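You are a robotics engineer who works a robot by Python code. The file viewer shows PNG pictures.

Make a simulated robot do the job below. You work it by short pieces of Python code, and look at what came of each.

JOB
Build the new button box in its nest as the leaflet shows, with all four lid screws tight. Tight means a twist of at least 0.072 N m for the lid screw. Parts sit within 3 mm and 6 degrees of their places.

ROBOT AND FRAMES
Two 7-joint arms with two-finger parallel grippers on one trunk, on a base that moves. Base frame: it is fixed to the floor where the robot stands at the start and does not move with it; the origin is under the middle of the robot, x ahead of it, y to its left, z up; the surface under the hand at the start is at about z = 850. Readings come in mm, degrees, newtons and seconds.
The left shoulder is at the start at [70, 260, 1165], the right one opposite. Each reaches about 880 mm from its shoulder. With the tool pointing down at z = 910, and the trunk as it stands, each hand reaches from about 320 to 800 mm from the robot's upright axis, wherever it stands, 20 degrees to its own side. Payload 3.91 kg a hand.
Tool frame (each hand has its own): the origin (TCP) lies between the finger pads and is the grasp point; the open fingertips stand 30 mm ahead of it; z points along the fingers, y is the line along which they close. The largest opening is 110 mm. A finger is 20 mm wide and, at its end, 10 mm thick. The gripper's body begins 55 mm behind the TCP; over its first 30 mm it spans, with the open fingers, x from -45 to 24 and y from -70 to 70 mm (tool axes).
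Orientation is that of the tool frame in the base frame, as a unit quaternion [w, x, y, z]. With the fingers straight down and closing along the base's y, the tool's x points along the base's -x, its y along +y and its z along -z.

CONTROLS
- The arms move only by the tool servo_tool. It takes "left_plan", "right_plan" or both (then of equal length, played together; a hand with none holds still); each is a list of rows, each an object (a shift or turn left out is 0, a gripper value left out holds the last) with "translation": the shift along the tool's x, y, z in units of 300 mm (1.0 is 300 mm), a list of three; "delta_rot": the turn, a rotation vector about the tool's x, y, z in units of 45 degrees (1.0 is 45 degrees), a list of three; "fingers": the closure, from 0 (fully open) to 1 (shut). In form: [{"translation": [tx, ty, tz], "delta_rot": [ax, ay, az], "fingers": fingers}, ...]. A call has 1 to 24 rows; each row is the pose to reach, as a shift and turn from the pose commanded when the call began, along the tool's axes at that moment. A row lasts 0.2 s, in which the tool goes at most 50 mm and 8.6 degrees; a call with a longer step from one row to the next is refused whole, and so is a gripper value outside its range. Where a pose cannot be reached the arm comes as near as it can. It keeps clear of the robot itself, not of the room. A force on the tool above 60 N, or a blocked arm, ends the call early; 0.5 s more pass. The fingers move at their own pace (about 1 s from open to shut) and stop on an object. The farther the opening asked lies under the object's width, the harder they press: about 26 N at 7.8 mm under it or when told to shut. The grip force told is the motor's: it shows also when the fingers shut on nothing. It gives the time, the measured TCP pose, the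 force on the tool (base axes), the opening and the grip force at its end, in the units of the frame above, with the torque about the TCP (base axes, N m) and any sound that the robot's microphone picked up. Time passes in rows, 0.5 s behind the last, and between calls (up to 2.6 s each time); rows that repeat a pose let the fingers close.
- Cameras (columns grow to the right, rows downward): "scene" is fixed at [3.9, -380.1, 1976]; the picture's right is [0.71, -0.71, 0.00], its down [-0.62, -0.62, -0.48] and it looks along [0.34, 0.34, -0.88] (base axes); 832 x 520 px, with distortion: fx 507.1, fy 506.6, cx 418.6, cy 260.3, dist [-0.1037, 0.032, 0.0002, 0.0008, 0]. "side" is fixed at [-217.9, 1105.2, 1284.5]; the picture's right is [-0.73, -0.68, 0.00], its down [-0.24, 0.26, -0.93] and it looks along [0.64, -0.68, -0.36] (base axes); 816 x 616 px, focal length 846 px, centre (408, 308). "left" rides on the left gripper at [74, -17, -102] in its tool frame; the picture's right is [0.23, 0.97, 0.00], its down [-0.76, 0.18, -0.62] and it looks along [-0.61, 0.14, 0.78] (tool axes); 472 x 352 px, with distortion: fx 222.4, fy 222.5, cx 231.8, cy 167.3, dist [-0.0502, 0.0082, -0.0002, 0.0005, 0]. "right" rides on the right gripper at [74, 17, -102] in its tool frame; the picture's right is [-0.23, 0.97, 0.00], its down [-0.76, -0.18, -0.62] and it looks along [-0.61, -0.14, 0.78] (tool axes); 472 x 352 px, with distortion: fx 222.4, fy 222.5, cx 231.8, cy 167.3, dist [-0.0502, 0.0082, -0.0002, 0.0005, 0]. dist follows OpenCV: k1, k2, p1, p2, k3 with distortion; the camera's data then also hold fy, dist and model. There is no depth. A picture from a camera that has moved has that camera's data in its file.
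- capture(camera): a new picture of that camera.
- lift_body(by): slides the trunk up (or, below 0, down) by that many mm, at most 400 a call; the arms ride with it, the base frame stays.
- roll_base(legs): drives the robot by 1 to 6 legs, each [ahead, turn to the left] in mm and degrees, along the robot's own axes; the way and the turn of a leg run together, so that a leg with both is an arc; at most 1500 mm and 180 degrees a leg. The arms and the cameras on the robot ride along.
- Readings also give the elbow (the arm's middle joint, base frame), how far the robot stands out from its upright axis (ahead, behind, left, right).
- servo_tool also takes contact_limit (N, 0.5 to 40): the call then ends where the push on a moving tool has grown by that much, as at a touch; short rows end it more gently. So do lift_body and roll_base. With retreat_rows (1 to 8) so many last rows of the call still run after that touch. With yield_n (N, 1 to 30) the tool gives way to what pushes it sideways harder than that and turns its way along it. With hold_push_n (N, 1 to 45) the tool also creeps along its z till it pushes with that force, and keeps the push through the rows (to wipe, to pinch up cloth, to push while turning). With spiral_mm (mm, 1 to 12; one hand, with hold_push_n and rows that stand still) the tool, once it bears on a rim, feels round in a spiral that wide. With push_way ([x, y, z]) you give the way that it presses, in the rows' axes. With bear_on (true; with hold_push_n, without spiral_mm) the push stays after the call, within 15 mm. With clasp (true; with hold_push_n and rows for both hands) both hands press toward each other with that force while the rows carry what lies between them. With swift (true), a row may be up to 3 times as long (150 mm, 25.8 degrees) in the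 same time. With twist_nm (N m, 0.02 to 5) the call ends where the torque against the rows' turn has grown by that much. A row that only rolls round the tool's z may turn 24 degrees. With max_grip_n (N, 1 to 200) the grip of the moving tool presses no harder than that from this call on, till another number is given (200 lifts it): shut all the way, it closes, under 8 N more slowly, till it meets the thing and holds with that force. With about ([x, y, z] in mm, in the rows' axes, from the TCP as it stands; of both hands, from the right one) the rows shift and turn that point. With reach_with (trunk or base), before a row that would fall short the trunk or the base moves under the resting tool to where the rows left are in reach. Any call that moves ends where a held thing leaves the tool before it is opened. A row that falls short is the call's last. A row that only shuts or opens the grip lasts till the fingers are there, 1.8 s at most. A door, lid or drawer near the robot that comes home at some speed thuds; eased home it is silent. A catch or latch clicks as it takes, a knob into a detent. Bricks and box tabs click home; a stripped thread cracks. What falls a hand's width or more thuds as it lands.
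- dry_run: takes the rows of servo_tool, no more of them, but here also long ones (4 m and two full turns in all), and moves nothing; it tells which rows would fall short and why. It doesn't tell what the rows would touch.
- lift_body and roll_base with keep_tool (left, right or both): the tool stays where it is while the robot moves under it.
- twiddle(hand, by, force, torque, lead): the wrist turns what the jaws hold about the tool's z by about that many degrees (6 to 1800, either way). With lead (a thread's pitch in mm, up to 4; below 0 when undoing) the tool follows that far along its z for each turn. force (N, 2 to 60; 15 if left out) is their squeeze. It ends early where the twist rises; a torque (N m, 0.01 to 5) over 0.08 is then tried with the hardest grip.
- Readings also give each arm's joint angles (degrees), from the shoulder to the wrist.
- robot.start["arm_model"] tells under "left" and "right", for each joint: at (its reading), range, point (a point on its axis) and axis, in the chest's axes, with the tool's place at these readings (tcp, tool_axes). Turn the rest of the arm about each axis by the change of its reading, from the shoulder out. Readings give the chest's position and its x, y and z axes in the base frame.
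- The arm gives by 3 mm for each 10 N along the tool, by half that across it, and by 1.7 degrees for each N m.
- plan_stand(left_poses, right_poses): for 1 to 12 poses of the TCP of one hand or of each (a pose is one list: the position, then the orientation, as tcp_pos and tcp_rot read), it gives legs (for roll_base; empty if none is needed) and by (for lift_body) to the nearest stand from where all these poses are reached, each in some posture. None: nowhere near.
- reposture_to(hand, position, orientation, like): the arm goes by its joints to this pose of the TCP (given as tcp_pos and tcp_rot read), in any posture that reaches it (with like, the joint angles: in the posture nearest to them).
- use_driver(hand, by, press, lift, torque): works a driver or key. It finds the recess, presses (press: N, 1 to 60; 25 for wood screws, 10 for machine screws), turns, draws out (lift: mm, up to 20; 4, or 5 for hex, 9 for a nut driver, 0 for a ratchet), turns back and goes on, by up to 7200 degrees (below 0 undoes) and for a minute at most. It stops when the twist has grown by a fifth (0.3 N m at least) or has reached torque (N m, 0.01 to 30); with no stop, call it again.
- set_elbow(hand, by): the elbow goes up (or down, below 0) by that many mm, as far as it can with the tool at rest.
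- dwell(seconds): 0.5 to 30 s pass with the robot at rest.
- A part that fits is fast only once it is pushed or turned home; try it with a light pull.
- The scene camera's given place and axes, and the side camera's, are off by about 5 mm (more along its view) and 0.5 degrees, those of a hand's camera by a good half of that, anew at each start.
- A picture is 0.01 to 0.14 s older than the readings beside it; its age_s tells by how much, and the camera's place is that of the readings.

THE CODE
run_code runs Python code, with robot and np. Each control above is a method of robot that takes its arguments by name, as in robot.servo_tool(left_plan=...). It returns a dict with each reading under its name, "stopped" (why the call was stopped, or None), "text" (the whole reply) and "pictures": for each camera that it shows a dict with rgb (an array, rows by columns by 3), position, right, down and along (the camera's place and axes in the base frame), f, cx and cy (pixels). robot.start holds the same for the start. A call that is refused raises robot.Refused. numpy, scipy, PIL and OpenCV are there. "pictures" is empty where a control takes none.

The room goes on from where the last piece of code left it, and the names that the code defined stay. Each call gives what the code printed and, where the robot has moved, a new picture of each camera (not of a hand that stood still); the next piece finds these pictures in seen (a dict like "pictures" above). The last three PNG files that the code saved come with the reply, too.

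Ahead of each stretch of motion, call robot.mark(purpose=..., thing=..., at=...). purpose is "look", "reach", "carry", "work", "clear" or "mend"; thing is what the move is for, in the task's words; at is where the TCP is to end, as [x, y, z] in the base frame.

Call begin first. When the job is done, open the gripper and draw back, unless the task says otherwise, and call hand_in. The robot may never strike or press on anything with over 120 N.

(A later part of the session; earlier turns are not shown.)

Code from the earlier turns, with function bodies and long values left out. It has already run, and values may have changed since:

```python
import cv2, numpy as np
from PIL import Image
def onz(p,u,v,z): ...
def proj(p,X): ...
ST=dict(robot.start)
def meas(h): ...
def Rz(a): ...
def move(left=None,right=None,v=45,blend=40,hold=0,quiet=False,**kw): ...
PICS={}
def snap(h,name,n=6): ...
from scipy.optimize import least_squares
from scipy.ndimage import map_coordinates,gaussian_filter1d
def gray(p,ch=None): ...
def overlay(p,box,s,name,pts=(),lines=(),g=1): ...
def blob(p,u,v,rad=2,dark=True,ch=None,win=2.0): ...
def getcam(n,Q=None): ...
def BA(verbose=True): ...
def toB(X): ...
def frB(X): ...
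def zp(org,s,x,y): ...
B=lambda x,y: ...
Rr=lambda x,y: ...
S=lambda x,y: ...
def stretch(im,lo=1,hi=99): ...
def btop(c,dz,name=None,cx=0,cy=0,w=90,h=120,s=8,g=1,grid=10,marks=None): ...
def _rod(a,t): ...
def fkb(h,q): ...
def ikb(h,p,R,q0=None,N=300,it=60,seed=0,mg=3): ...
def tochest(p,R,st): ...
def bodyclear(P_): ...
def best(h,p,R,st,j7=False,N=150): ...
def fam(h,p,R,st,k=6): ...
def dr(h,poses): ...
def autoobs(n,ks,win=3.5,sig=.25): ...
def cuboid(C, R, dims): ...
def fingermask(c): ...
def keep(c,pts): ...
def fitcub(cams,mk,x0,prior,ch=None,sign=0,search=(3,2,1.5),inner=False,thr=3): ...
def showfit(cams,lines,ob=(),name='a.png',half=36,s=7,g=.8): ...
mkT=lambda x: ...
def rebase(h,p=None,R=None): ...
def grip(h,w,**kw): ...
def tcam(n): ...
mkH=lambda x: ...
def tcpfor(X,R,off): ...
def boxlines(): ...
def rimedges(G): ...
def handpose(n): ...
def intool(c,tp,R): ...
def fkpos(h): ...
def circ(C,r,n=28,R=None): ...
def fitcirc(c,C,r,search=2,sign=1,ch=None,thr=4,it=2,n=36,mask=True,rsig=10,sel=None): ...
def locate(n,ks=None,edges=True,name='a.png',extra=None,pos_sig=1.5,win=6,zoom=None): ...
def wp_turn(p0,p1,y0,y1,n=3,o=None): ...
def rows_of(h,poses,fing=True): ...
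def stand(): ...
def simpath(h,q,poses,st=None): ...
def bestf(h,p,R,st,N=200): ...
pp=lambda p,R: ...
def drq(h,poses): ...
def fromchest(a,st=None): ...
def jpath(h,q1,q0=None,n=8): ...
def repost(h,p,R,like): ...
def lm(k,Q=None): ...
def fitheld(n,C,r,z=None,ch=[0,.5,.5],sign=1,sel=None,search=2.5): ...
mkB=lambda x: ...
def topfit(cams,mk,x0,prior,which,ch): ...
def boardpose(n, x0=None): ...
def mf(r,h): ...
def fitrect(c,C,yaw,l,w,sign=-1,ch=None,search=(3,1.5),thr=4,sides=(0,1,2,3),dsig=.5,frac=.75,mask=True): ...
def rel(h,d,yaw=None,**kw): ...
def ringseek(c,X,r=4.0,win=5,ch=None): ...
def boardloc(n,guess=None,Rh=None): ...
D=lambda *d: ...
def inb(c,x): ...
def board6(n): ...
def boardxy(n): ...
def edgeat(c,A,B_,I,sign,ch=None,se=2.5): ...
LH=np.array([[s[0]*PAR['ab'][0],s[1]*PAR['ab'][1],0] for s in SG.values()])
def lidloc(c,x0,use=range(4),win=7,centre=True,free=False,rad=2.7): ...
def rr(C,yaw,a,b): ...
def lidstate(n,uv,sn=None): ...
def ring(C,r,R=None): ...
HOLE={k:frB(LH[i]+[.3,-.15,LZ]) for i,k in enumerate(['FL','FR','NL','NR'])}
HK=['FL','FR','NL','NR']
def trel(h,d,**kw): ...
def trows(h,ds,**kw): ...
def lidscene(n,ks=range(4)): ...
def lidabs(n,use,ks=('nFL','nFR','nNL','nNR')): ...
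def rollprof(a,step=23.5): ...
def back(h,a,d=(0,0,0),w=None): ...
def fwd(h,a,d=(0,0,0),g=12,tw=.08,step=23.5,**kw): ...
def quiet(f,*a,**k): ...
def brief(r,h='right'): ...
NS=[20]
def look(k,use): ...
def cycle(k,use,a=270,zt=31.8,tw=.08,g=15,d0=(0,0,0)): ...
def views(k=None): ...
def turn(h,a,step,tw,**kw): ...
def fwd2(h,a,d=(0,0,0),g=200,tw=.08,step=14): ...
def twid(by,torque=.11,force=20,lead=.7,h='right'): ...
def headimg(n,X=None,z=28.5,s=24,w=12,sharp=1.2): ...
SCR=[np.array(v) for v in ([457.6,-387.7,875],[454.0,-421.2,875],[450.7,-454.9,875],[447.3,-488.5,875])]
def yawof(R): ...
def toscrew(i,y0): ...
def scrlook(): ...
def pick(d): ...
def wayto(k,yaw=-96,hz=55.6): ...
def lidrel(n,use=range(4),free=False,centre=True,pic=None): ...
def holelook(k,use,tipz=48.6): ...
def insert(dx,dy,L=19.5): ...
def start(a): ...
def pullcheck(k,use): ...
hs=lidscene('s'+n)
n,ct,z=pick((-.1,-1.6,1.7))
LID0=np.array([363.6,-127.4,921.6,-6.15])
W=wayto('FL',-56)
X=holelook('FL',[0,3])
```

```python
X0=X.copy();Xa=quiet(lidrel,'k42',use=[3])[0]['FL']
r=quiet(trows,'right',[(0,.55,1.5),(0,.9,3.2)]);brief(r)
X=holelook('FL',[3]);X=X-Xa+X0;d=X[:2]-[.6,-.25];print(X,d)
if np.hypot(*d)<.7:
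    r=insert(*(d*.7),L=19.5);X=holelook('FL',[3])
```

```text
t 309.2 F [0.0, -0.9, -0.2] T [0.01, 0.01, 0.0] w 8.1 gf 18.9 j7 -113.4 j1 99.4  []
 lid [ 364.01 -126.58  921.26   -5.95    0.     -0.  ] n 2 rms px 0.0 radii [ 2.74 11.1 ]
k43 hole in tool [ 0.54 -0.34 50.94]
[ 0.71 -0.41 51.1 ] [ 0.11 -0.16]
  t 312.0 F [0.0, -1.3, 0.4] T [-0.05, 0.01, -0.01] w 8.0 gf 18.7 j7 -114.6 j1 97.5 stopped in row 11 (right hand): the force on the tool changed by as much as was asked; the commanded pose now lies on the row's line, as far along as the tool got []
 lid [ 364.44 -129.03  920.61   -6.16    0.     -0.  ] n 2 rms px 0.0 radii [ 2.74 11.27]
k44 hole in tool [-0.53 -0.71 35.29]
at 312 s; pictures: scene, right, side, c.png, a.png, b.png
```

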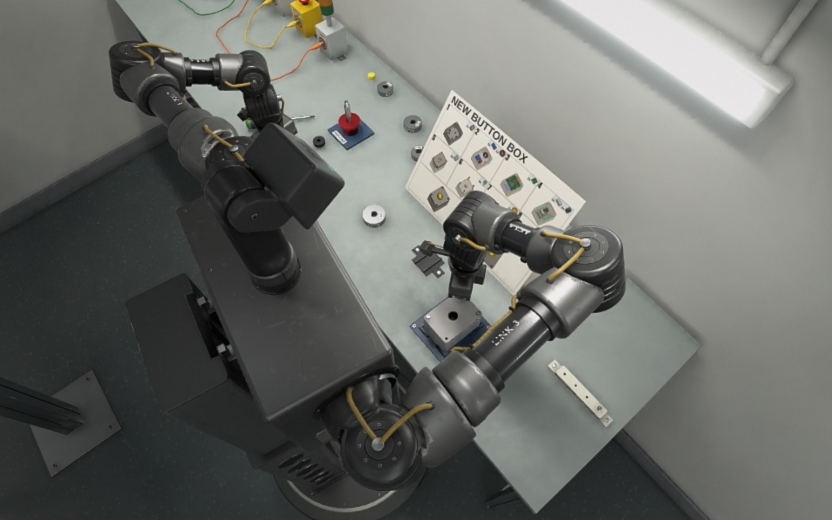

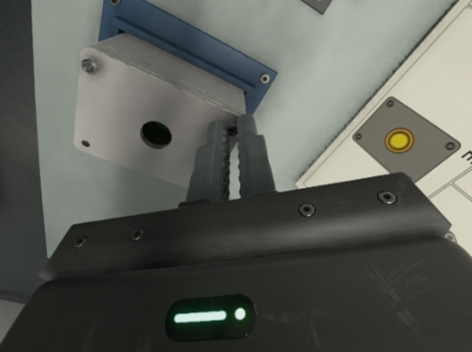

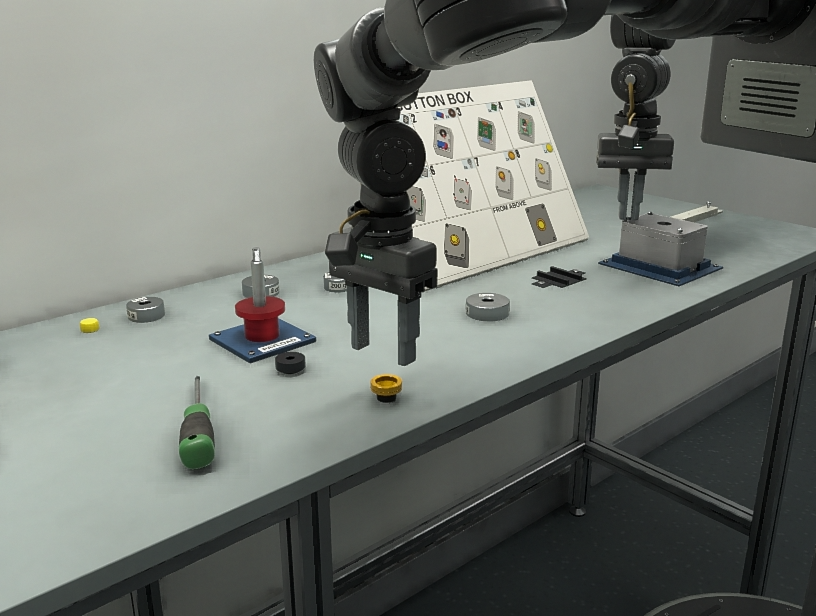

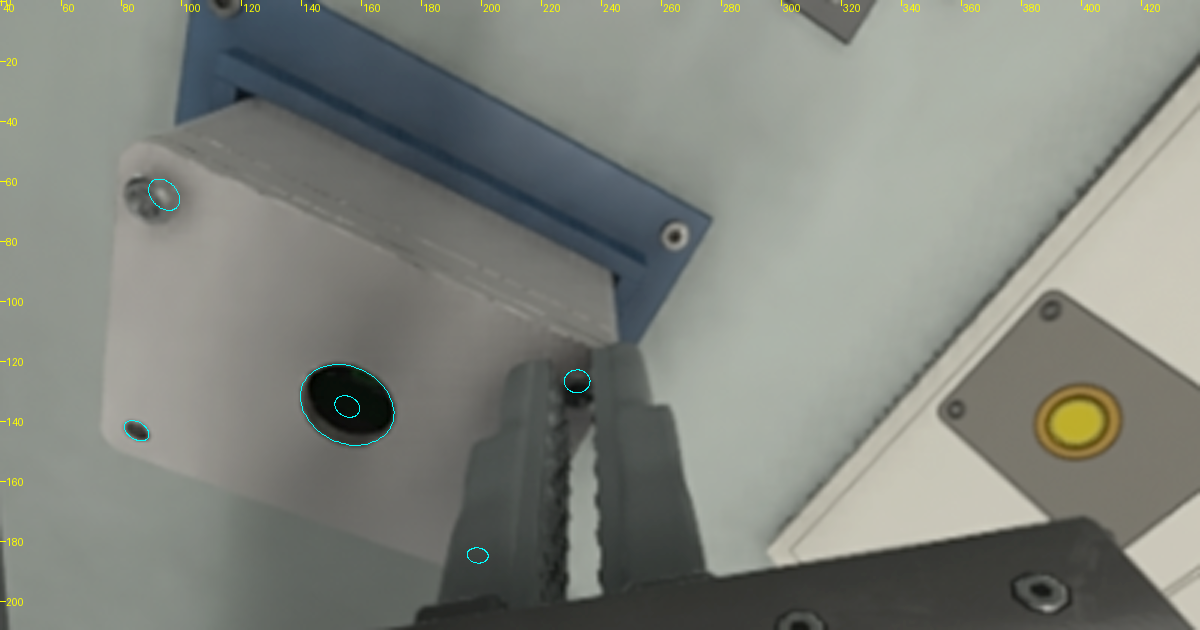

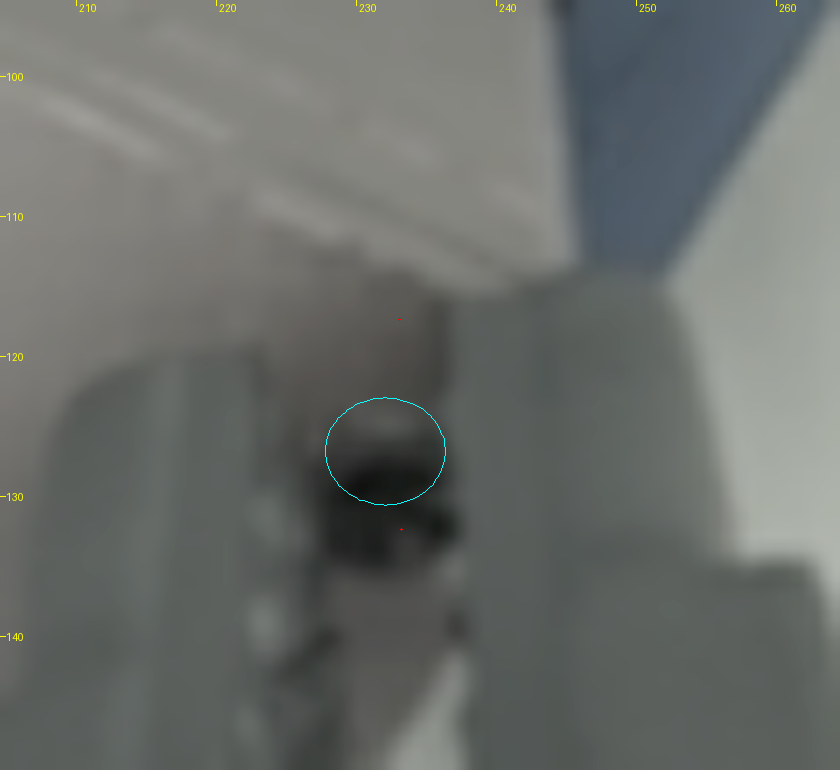

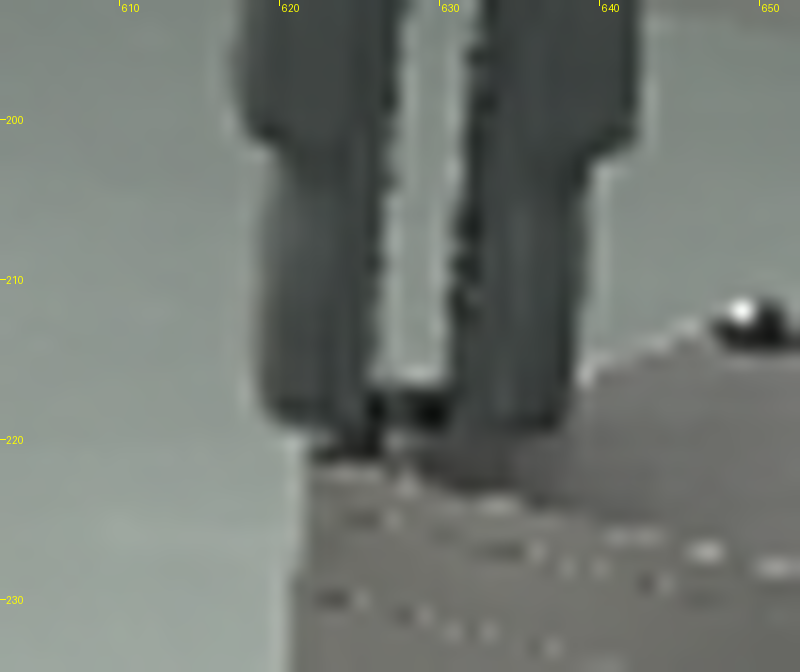

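```python
z0=fkpos('right')[2]
r=start(265);print(fkpos('right')[2]-z0,meas('right')[0])
X=holelook('FL',[3])
```

```text
t 315.2 F [1.0, 1.2, 3.3] T [0.02, 0.0, 0.02] w 8.0 gf 19.0 j7 147.1 j1 85.0  []
-0.3884461139366522 [ 414.3 -102.   955.4]
Traceback (most recent call last):
  File "code132", line 8, in holelook
    NS[0]+=1;n='k%d'%NS[0];quiet(snap,'right',n,10);quiet(snap,'side','e'+n,4);o,Rl=lidrel(n,use=use,pic='c.png');print(n,'hole in tool',o[k])
                                                                                    ~~~~~~^^^^^^^^^^^^^^^^^^^^^^^
  File "code132", line 2, in lidrel
    p=PICS[n];c=getcam(n);x,Rl=lidloc(c,LID0,use=use,rad=3.0,free=free,centre=centre)
                               ~~~~~~^^^^^^^^^^^^^^^^^^^^^^^^^^^^^^^^^^^^^^^^^^^^^^^^
  File "code83", line 18, in lidloc
    s=least_squares(f,x);x=s.x
  File "code83", line 17, in f
    def f(x): Y=(x[:3]+mkR(x).apply(XX)-c['position'])@M;return np.r_[((Y[:,:2]/Y[:,2:]-xy)*222/.2).ravel(),x[4:]/(5 if free else .15)]
                       ~~~~~~~~~~~~^^^^
ValueError: Expected input of shape (3,) or (P, 3), got (0,).
at 315 s; pictures: scene, right, side
```

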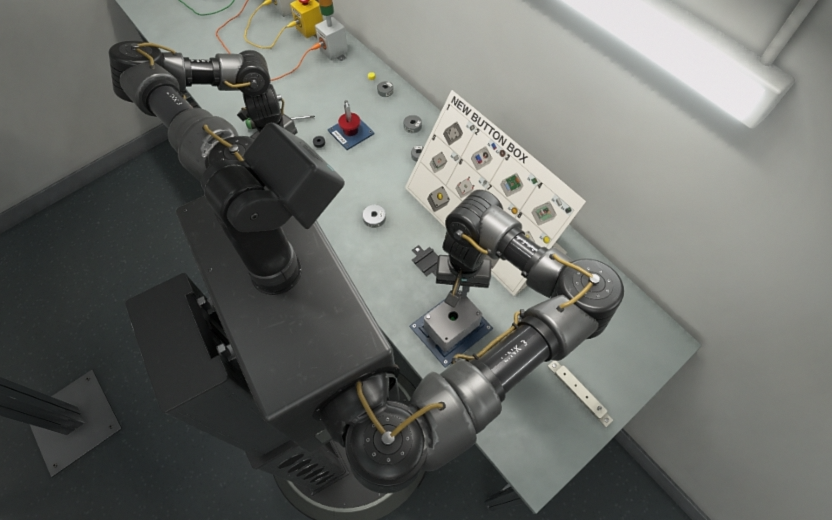

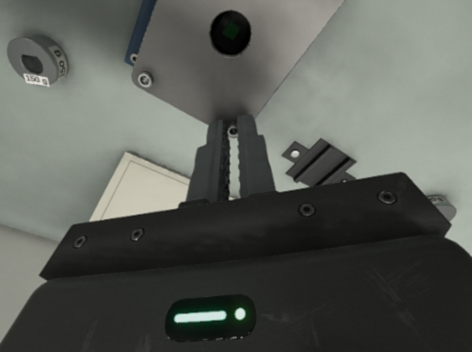

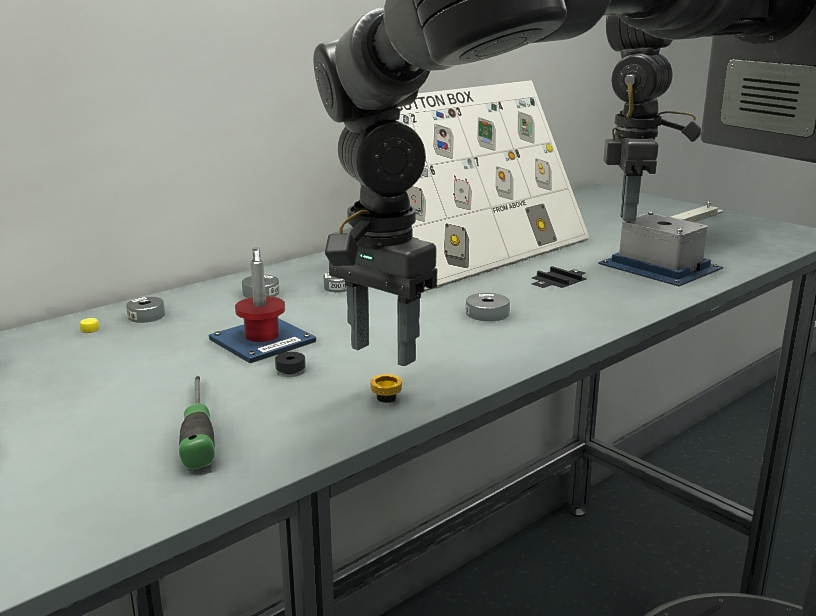

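```python
def pullcheck():
    f=ST['right_contact_force'][2];z=-(max(f,2)*.3+1.1);r=quiet(trows,'right',[(0,0,z*.6),(0,0,z),(0,0,z)]);brief(r);return r
r=pullcheck()
```

```text
t 316.2 F [-0.5, -1.0, -1.2] T [0.05, 0.01, -0.01] w 8.0 gf 18.8 j7 147.7 j1 88.8  []
at 316 s; pictures: scene, side
```

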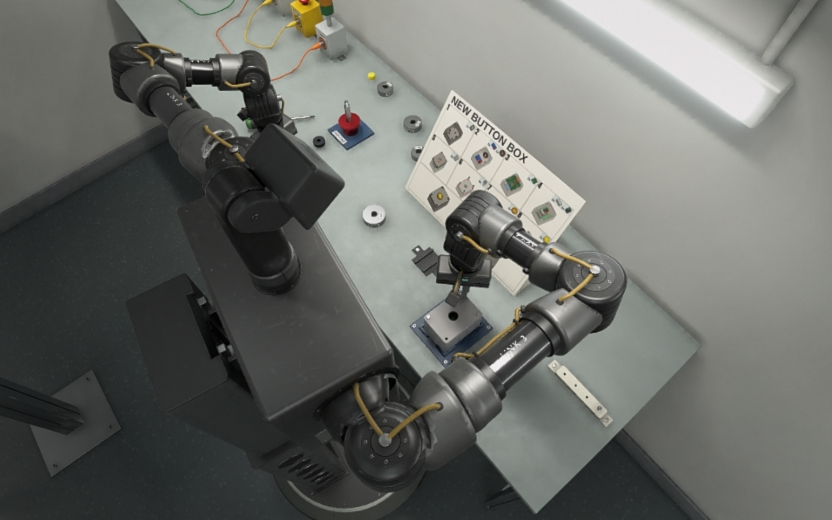

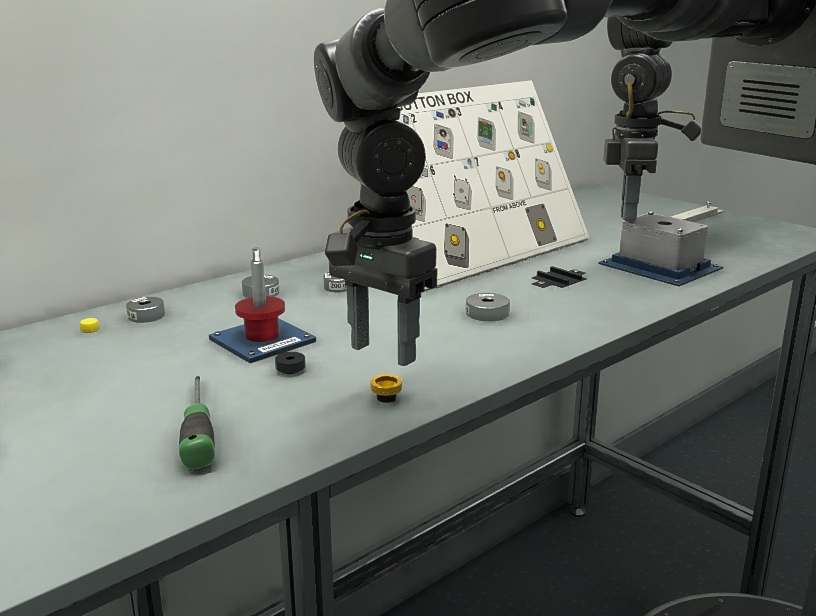

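```python
n0='k%d'%NS[0];quiet(snap,'right','kp',10)
def shift(a,b,box):
    x0,y0,x1,y1=box;A=gray(PICS[a],None)[y0:y1,x0:x1].astype(np.float32);B_=gray(PICS[b],None)[y0:y1,x0:x1].astype(np.float32)
    w=np.eye(2,3,dtype=np.float32);cc,w=cv2.findTransformECC(A,B_,w,cv2.MOTION_TRANSLATION,(3,100,1e-5),None,1);return w[:,2].round(2)
print('centre hole',shift(n0,'kp',(200,5,262,62)),'FR screw',shift(n0,'kp',(136,70,156,90)),'rail screw',shift(n0,'kp',(285,143,306,164)),'weight',shift(n0,'kp',(10,35,70,90)))
quiet(snap,'side','ekp',6)
a=overlay(getcam('ekp'),(610,200,720,280),7,None);b=overlay(getcam('e'+n0),(610,200,720,280),7,None);Image.fromarray(np.hstack([a,b])).save('a.png')
```

```text
centre hole [-0.16  0.01] FR screw [ 0.08 -0.03] rail screw [-0.38  0.26] weight [-0.1  1.1]
at 316 s; pictures: a.png
```

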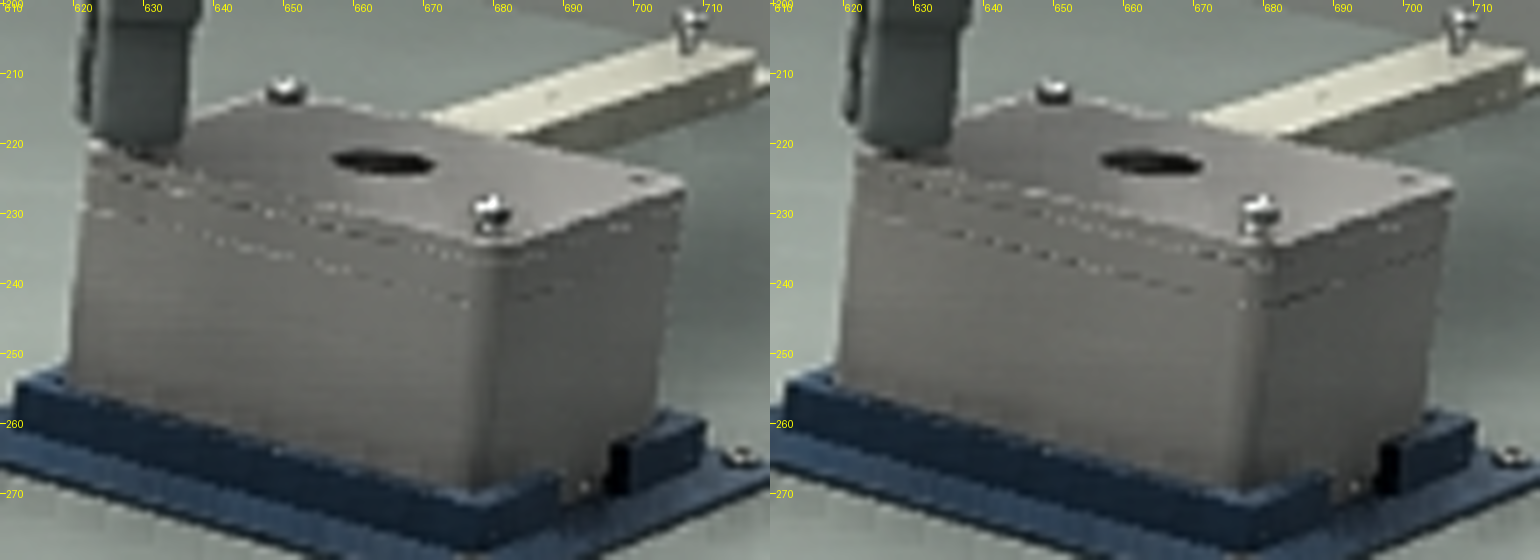

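```python
SCR[3]=SCR[3]+[-.8,0,0]
r=toscrew(3,-321)
n,ct,z=scrlook();quiet(snap,'scene','s'+n,10);hs=lidscene('s'+n,[3]);print(hs)
```

```text
t 317.0 F [-0.4, -0.5, 0.3] T [0.01, 0.0, -0.01] w 21.8 gf 0.2 j7 147.7 j1 88.9  ['right_mean force: [-0.15, -0.17, -0.66]']
t 324.1 stopped: None
  right pos [ 445.4 -488.4  904.8] err [-1.1  0.1 -0.2] rerr [ 0.02  0.32 -0.08] F [0.6, -0.4, -0.9] T [0.02, 0.02, -0.01] w 21.8 gf 0.1 
    J [95.0, 43.2, -124.3, 96.6, -59.1, 0.5, -135.8]
  > right joints allow a turn about the tool's z of: [310.0, -40.0]
k46 z 29.209608871923592 [ 445.33 -487.79  903.62]
[[0.74 0.66]]
at 324 s; pictures: scene, right, side, a.png
```

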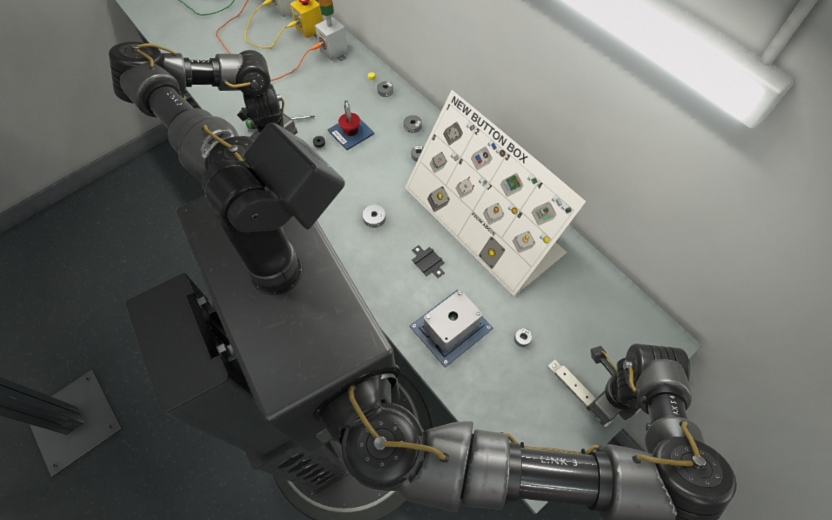

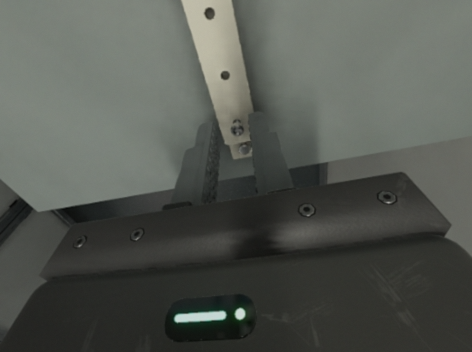

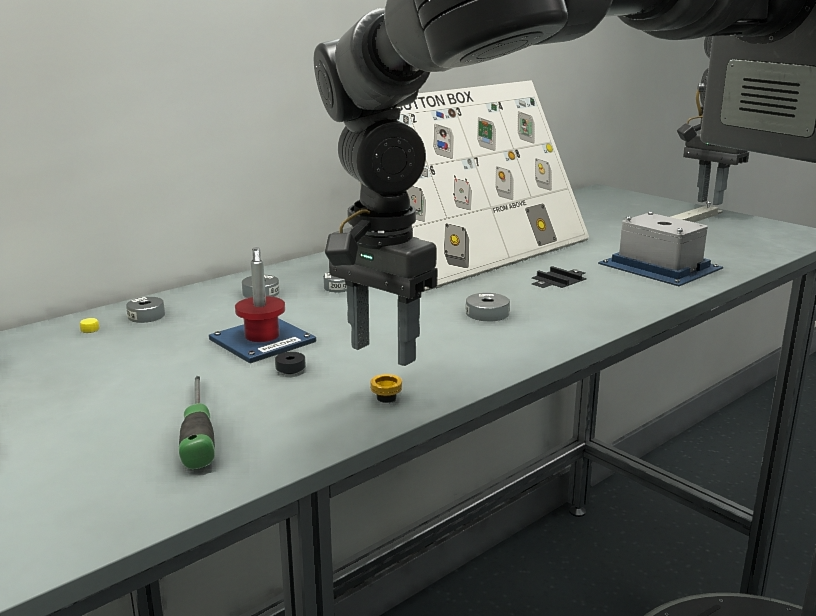

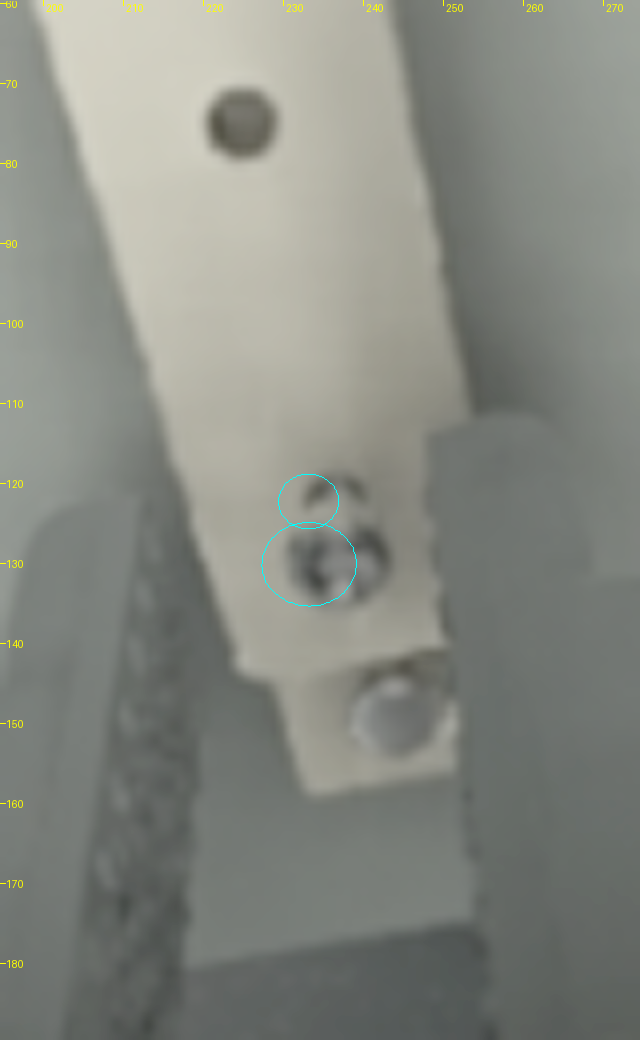

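```python
for zz in (28.4,29.2,30): print(zz,onz(ct,236.8,130,zz),onz(ct,236.7,122.3,zz+11.5),onz(ct,224.8,75,zz+11.5))
n,ct,z=pick((-.3,2.15,2.7))
```

```text
28.4 [ 0.02  2.67 28.4 ] [-0.18  2.76 39.9 ] [33.44  2.55 39.9 ]
29.2 [-0.41  2.59 29.2 ] [-0.59  2.69 40.7 ] [33.23  2.47 40.7 ]
30 [-0.85  2.51 30.  ] [-0.99  2.61 41.5 ] [33.01  2.4  41.5 ]
  t 325.3 F [0.2, 0.6, 0.3] T [0.0, 0.0, 0.0] w 8.1 gf 18.8 j7 -136.2 j1 94.6  []
k47 z 25.943347562845247 [ 447.82 -488.56  900.89]
at 325 s; pictures: scene, right, side, a.png
```

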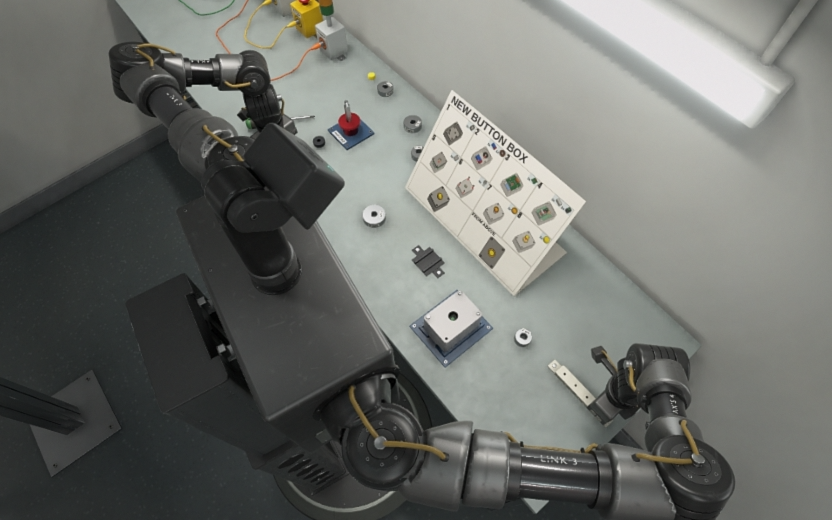

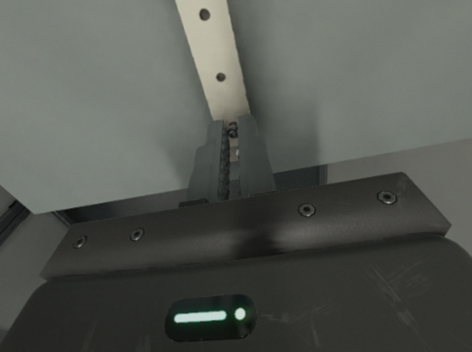

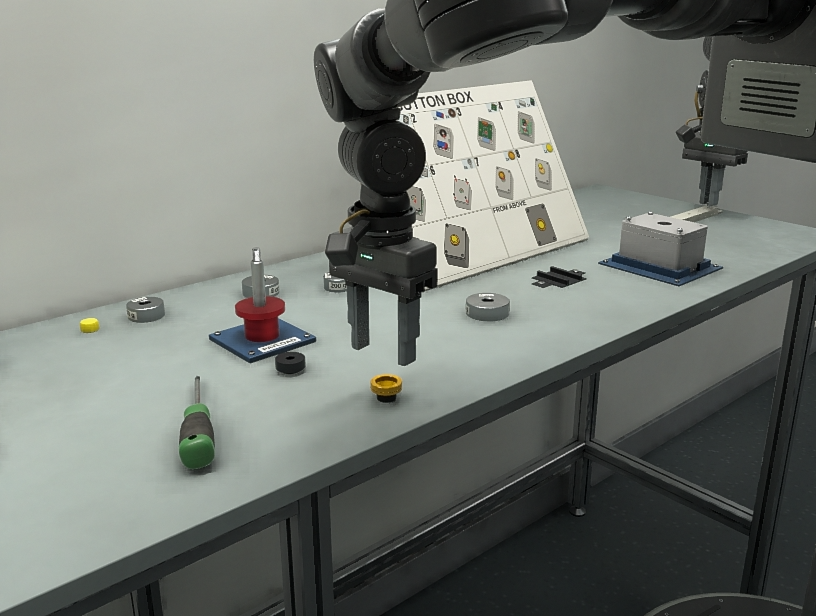

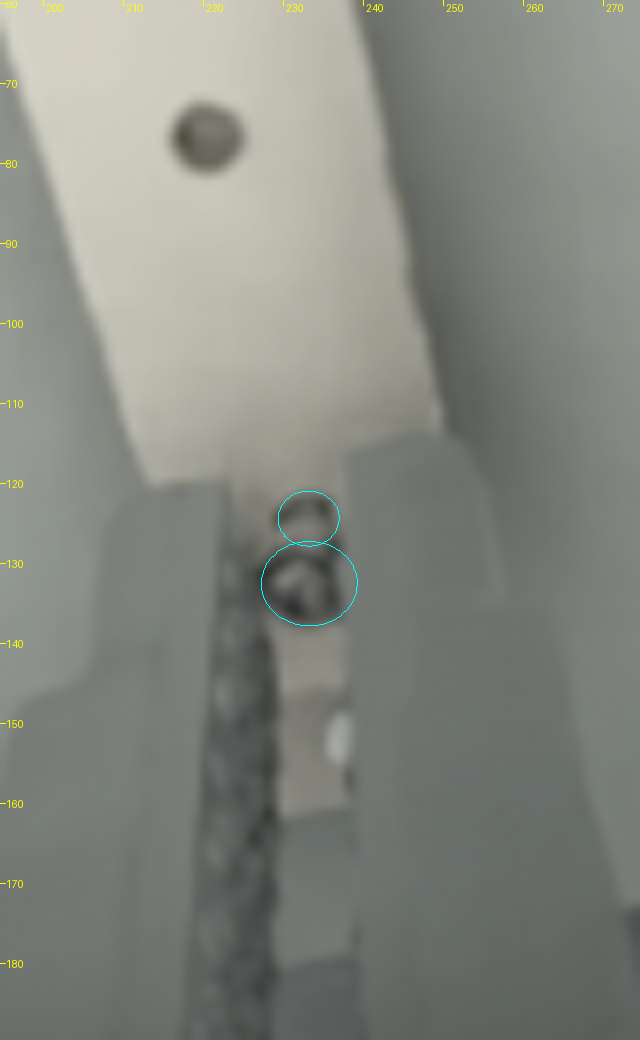

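```python
W=wayto('NR',-76,57.5);print(drq('right',W))
robot.mark(purpose='carry',thing='lid screw',at=(HOLE['NR']+[0,0,33]).tolist())
r=move(right=W,v=38,blend=22)
NS[0]+=1;n='k%d'%NS[0];quiet(snap,'right',n,10);quiet(snap,'side','e'+n,4)
def twopt(n,k,yaw=None):
    p=PICS[n];c=getcam(n);z=921.5;H=HOLE[k].copy();C=LID0[:3].copy()
    uv=blob(c,*proj(c,H)[0],3.5,win=6);f=fitcirc(c,onz(c,*uv,z),3,thr=6,mask=False,rsig=.1);uvh=proj(c,f[0])[0];C=C+f[0]-H
    f=fitcirc(c,C,11,2.5,1,thr=6,n=60);uvc=proj(c,f[0])[0]
    d=lambda z:np.linalg.norm(onz(c,*uvh,z)-onz(c,*uvc,z));L=np.linalg.norm(LH[0]);z=z+(L-d(z))/(d(z+1)-d(z))
    H,C=onz(c,*uvh,z),onz(c,*uvc,z);print('hole',H,'centre',C,'r',f[1]);return p['R'].inv().apply(H-p['tcp']),p['R'].inv().apply(C-p['tcp'])
X,C=twopt(n,'NR');print(X,C,fkpos('right'))
def showhole(n,k,X,tipz=48.6):
    overlay(tcam(n),(205,95,265,150),14,'a.png',g=.7,pts=list(proj(tcam(n),[[0,.2,26.3],[0,.2,tipz]])),lines=[ring(X,3)])
    e=getcam('e'+n);u,v=proj(e,HOLE[k]-[0,0,2])[0].astype(int);overlay(e,(u-25,v-28,u+25,v+14),16,'b.png')
showhole(n,'NR',X)
```

```text
every row is in reach
t 328.4 stopped: None
  right pos [ 314.4 -151.   978.4] err [ 0.13  2.4  -0.7 ] rerr [ 0.05  0.25 -0.19] F [0.7, -0.1, -0.1] T [-0.03, 0.02, -0.01] w 8.1 gf 19.3 
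    J [99.1, -0.2, -111.1, 136.8, -68.5, -8.4, -74.4]
  > right joints allow a turn about the tool's z of: [240.0, -90.0]
hole [ 315.08 -153.16  923.  ] centre [ 364.39 -127.12  923.  ] r 11.213776755791674
[-2.36  0.37 55.39] [11.15 54.47 55.2 ] [ 314.05 -151.46  977.06]
at 328 s; pictures: scene, right, side, a.png, b.png
```

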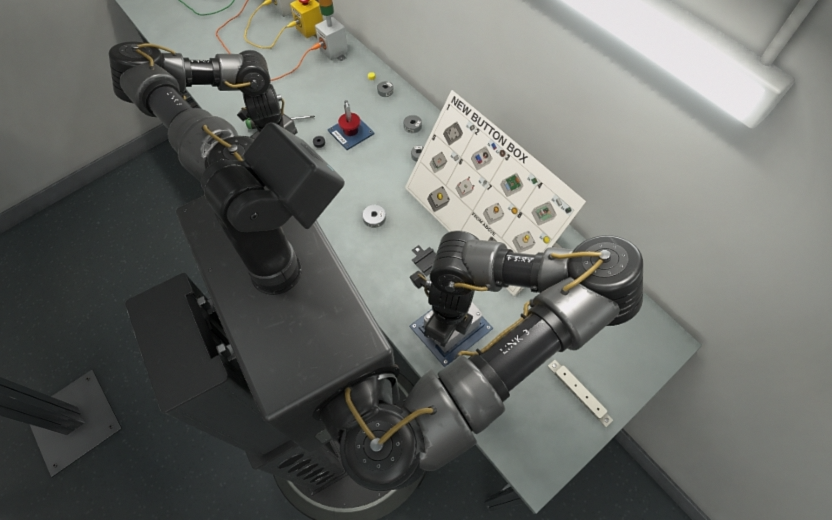

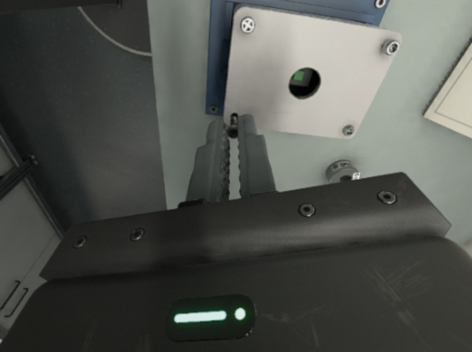

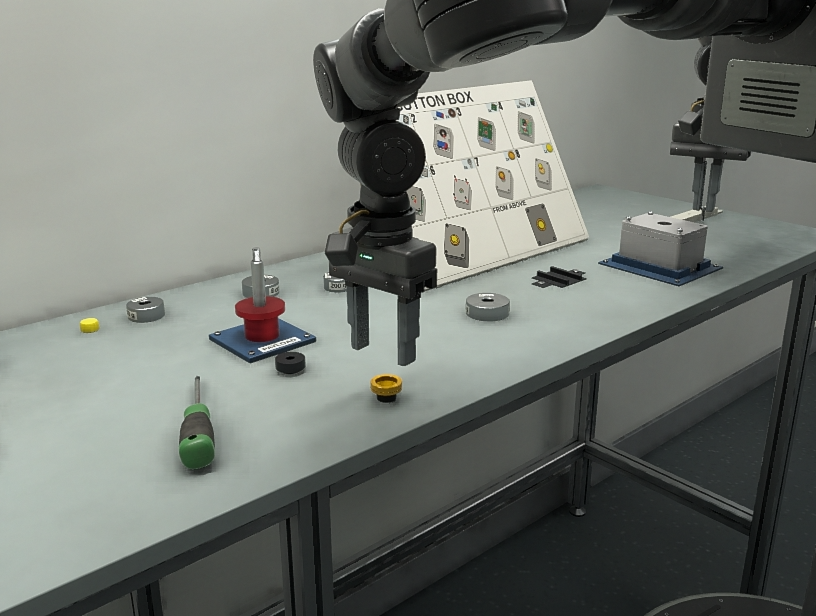

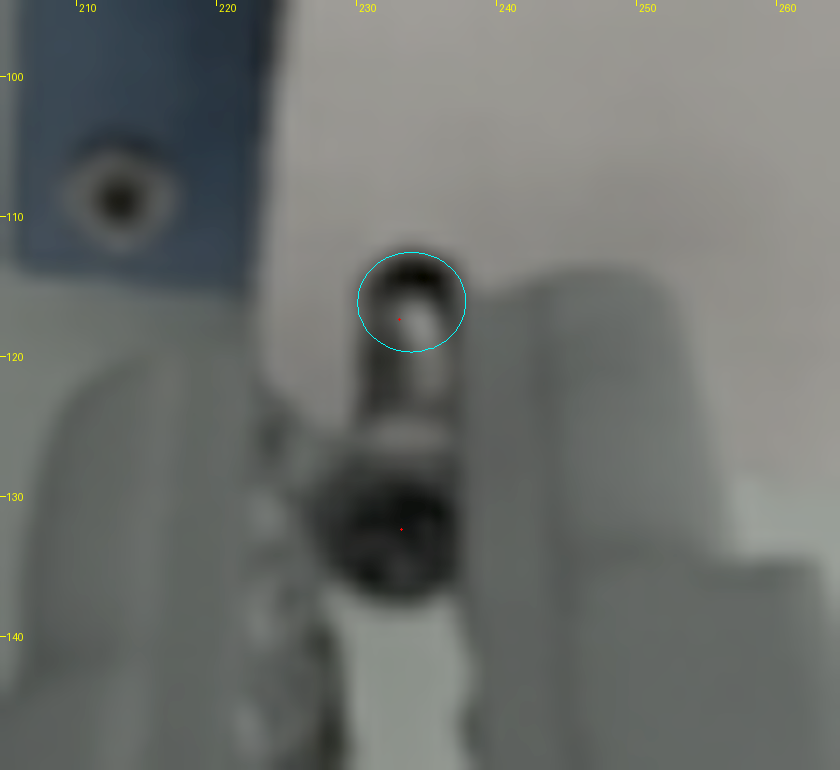

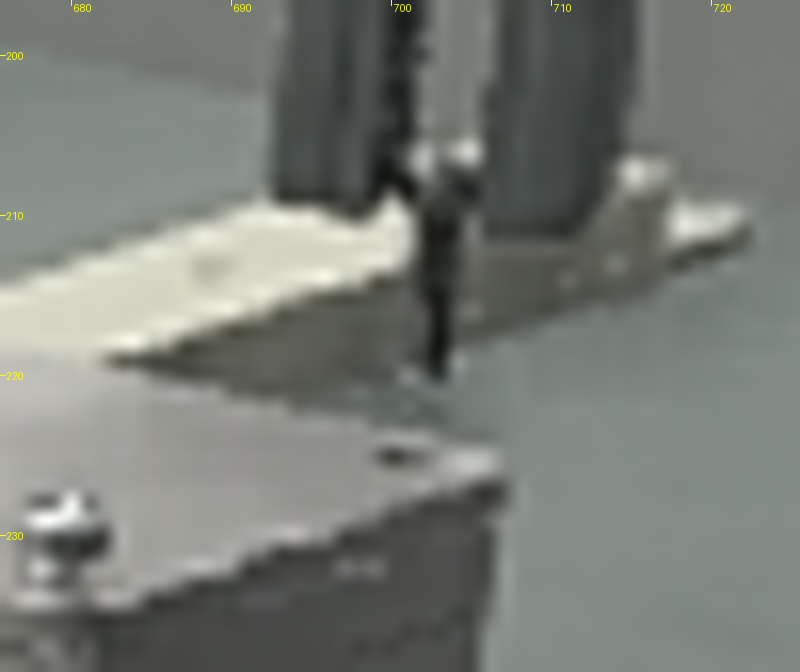

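```python
n0=n;X0=X+[.1,0,.3];C0=C.copy()
def track(n0,n1,feats,guess):
    # feats: tool-frame points in picture n0 with window half sizes; gives hand-relative shift of the scene
    c0,c1=tcam(n0),tcam(n1);ob=[]
    for Xf,w in feats:
        u0=proj(c0,Xf)[0];u1=proj(c1,Xf+guess)[0];A=cv2.getRectSubPix(gray(PICS[n0],None).astype(np.float32),(2*w+1,2*w+1),tuple(map(float,u0)))
        sc=((Xf-c0['position'])@c0['along'])/((Xf+guess-c1['position'])@c1['along']);best=None;G=gray(PICS[n1],None).astype(np.float32)
        yy,xx=np.mgrid[-w:w+1,-w:w+1]
        def ncc(d): B_=map_coordinates(G,[u1[1]+d[1]+yy*sc,u1[0]+d[0]+xx*sc],order=1,mode='nearest');return -np.corrcoef(A.ravel(),B_.ravel())[0,1]
        d=min([(i,j) for i in range(-5,6) for j in range(-5,6)],key=ncc);s=minimize(ncc,np.array(d,float),method='Nelder-Mead',options=dict(initial_simplex=np.array(d)+np.array([[0,0],[.5,0],[0,.5]])));ob.append((Xf,u1+s.x,-s.fun))
    s=least_squares(lambda d:np.concatenate([proj(c1,Xf+d)[0]-u for Xf,u,_ in ob]),guess);print('  track',s.x,'res',np.abs(s.fun).max().round(2),[round(o[2],2) for o in ob]);return s.x
from scipy.optimize import minimize
c0=tcam(n0);FE=[(C0,22),(onz(c0,247,24,49),11),(onz(c0,393,47,49),11),(onz(c0,349,130,53),9)]
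r=quiet(trows,'right',[(-.9,.1,2.6),(-1.6,.15,5.3)]);brief(r)
NS[0]+=1;n='k%d'%NS[0];quiet(snap,'right',n,10);quiet(snap,'side','e'+n,4)
X=X0+track(n0,n,FE,np.array([2,0,-5.3]));print(X);showhole(n,'NR',X)
```

```text
t 329.1 F [-0.3, -0.4, -0.3] T [0.02, 0.0, -0.01] w 8.1 gf 18.8 j7 -75.1 j1 98.3  []
  track [ 1.85 -0.52 -4.85] res 0.04 [np.float64(1.0), np.float64(0.95), np.float64(0.97), np.float64(0.96)]
[-0.41 -0.16 50.84]
at 329 s; pictures: scene, right, side, a.png, b.png
```

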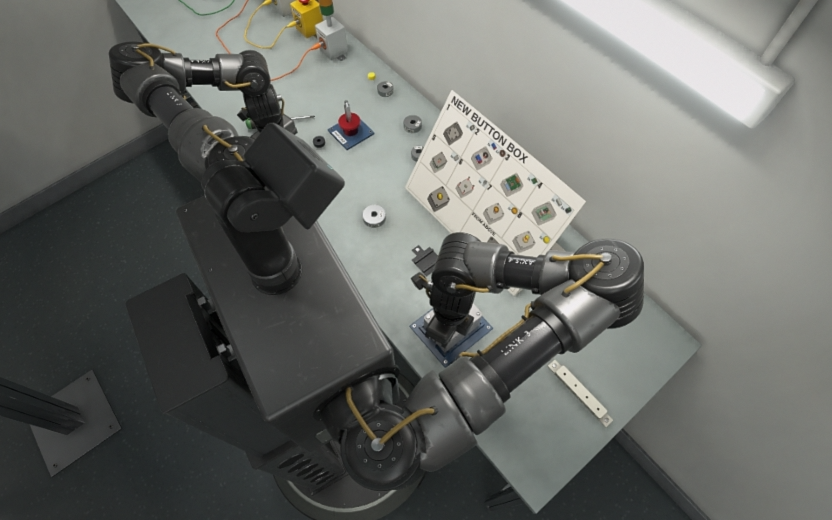

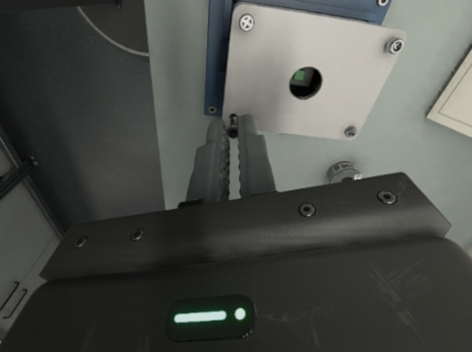

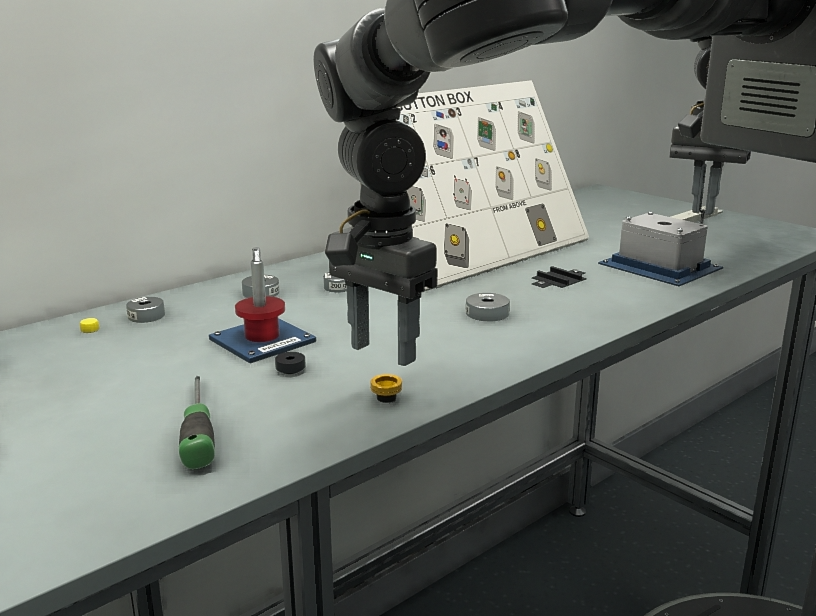

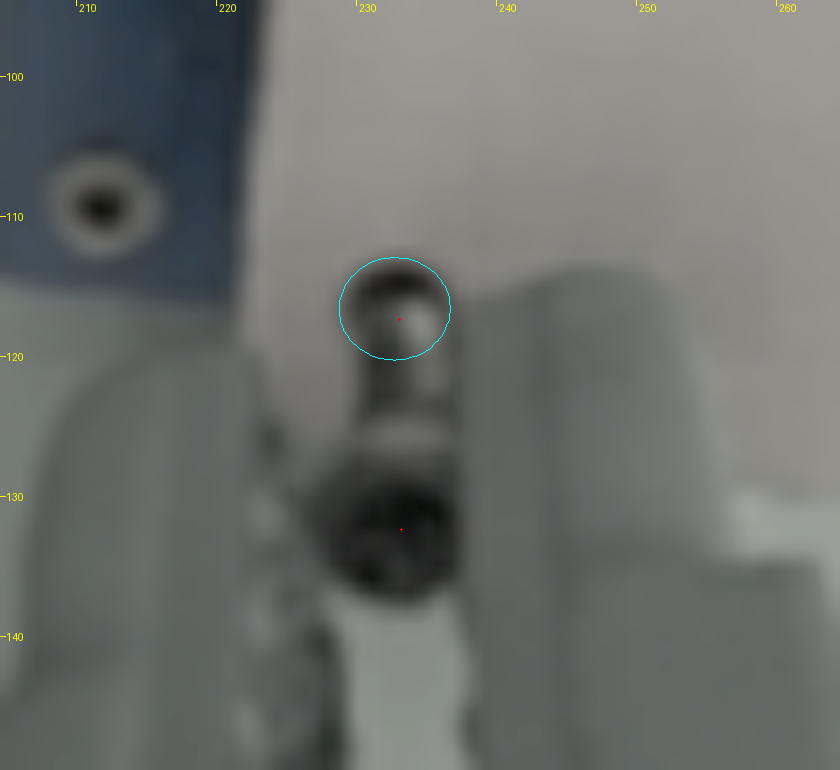

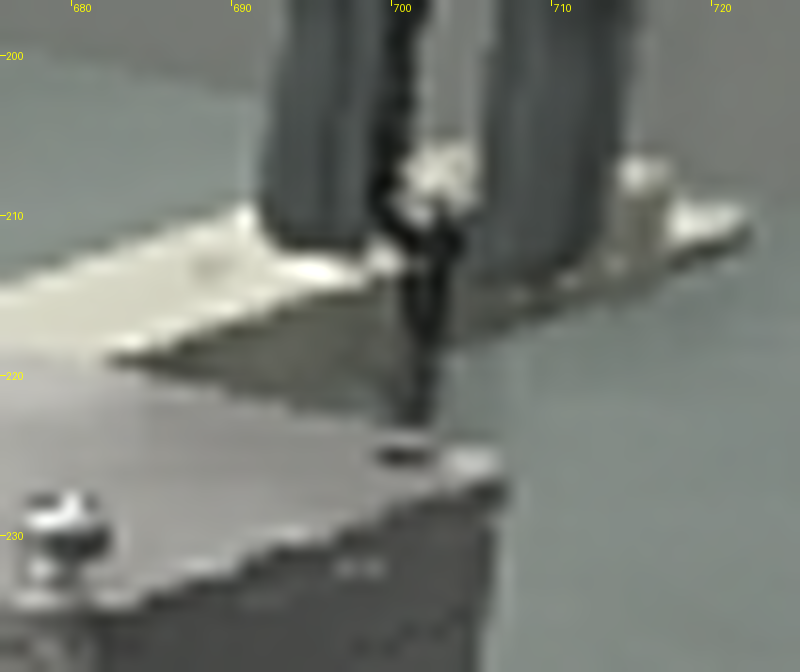

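```python
r=insert(-.3,-.3,20.5)
NS[0]+=1;n='k%d'%NS[0];quiet(snap,'right',n,10);quiet(snap,'side','e'+n,4)
X=X0+track(n0,n,FE,np.array([2.2,-.3,meas('right')[0][2]-978.4]));print(X);showhole(n,'NR',X)
```

```text
t 332.0 F [-0.4, -1.7, 0.1] T [0.0, 0.03, -0.01] w 8.1 gf 18.7 j7 -76.4 j1 95.6 stopped in row 11 (right hand): the force on the tool changed by as much as was asked; the commanded pose now lies on the row's line, as far along as the tool got []
  track [  2.38  -0.46 -22.96] res 0.59 [np.float64(0.99), np.float64(0.96), np.float64(0.96), np.float64(0.97)]
[ 0.12 -0.09 32.73]
at 332 s; pictures: scene, right, side, a.png, b.png
```

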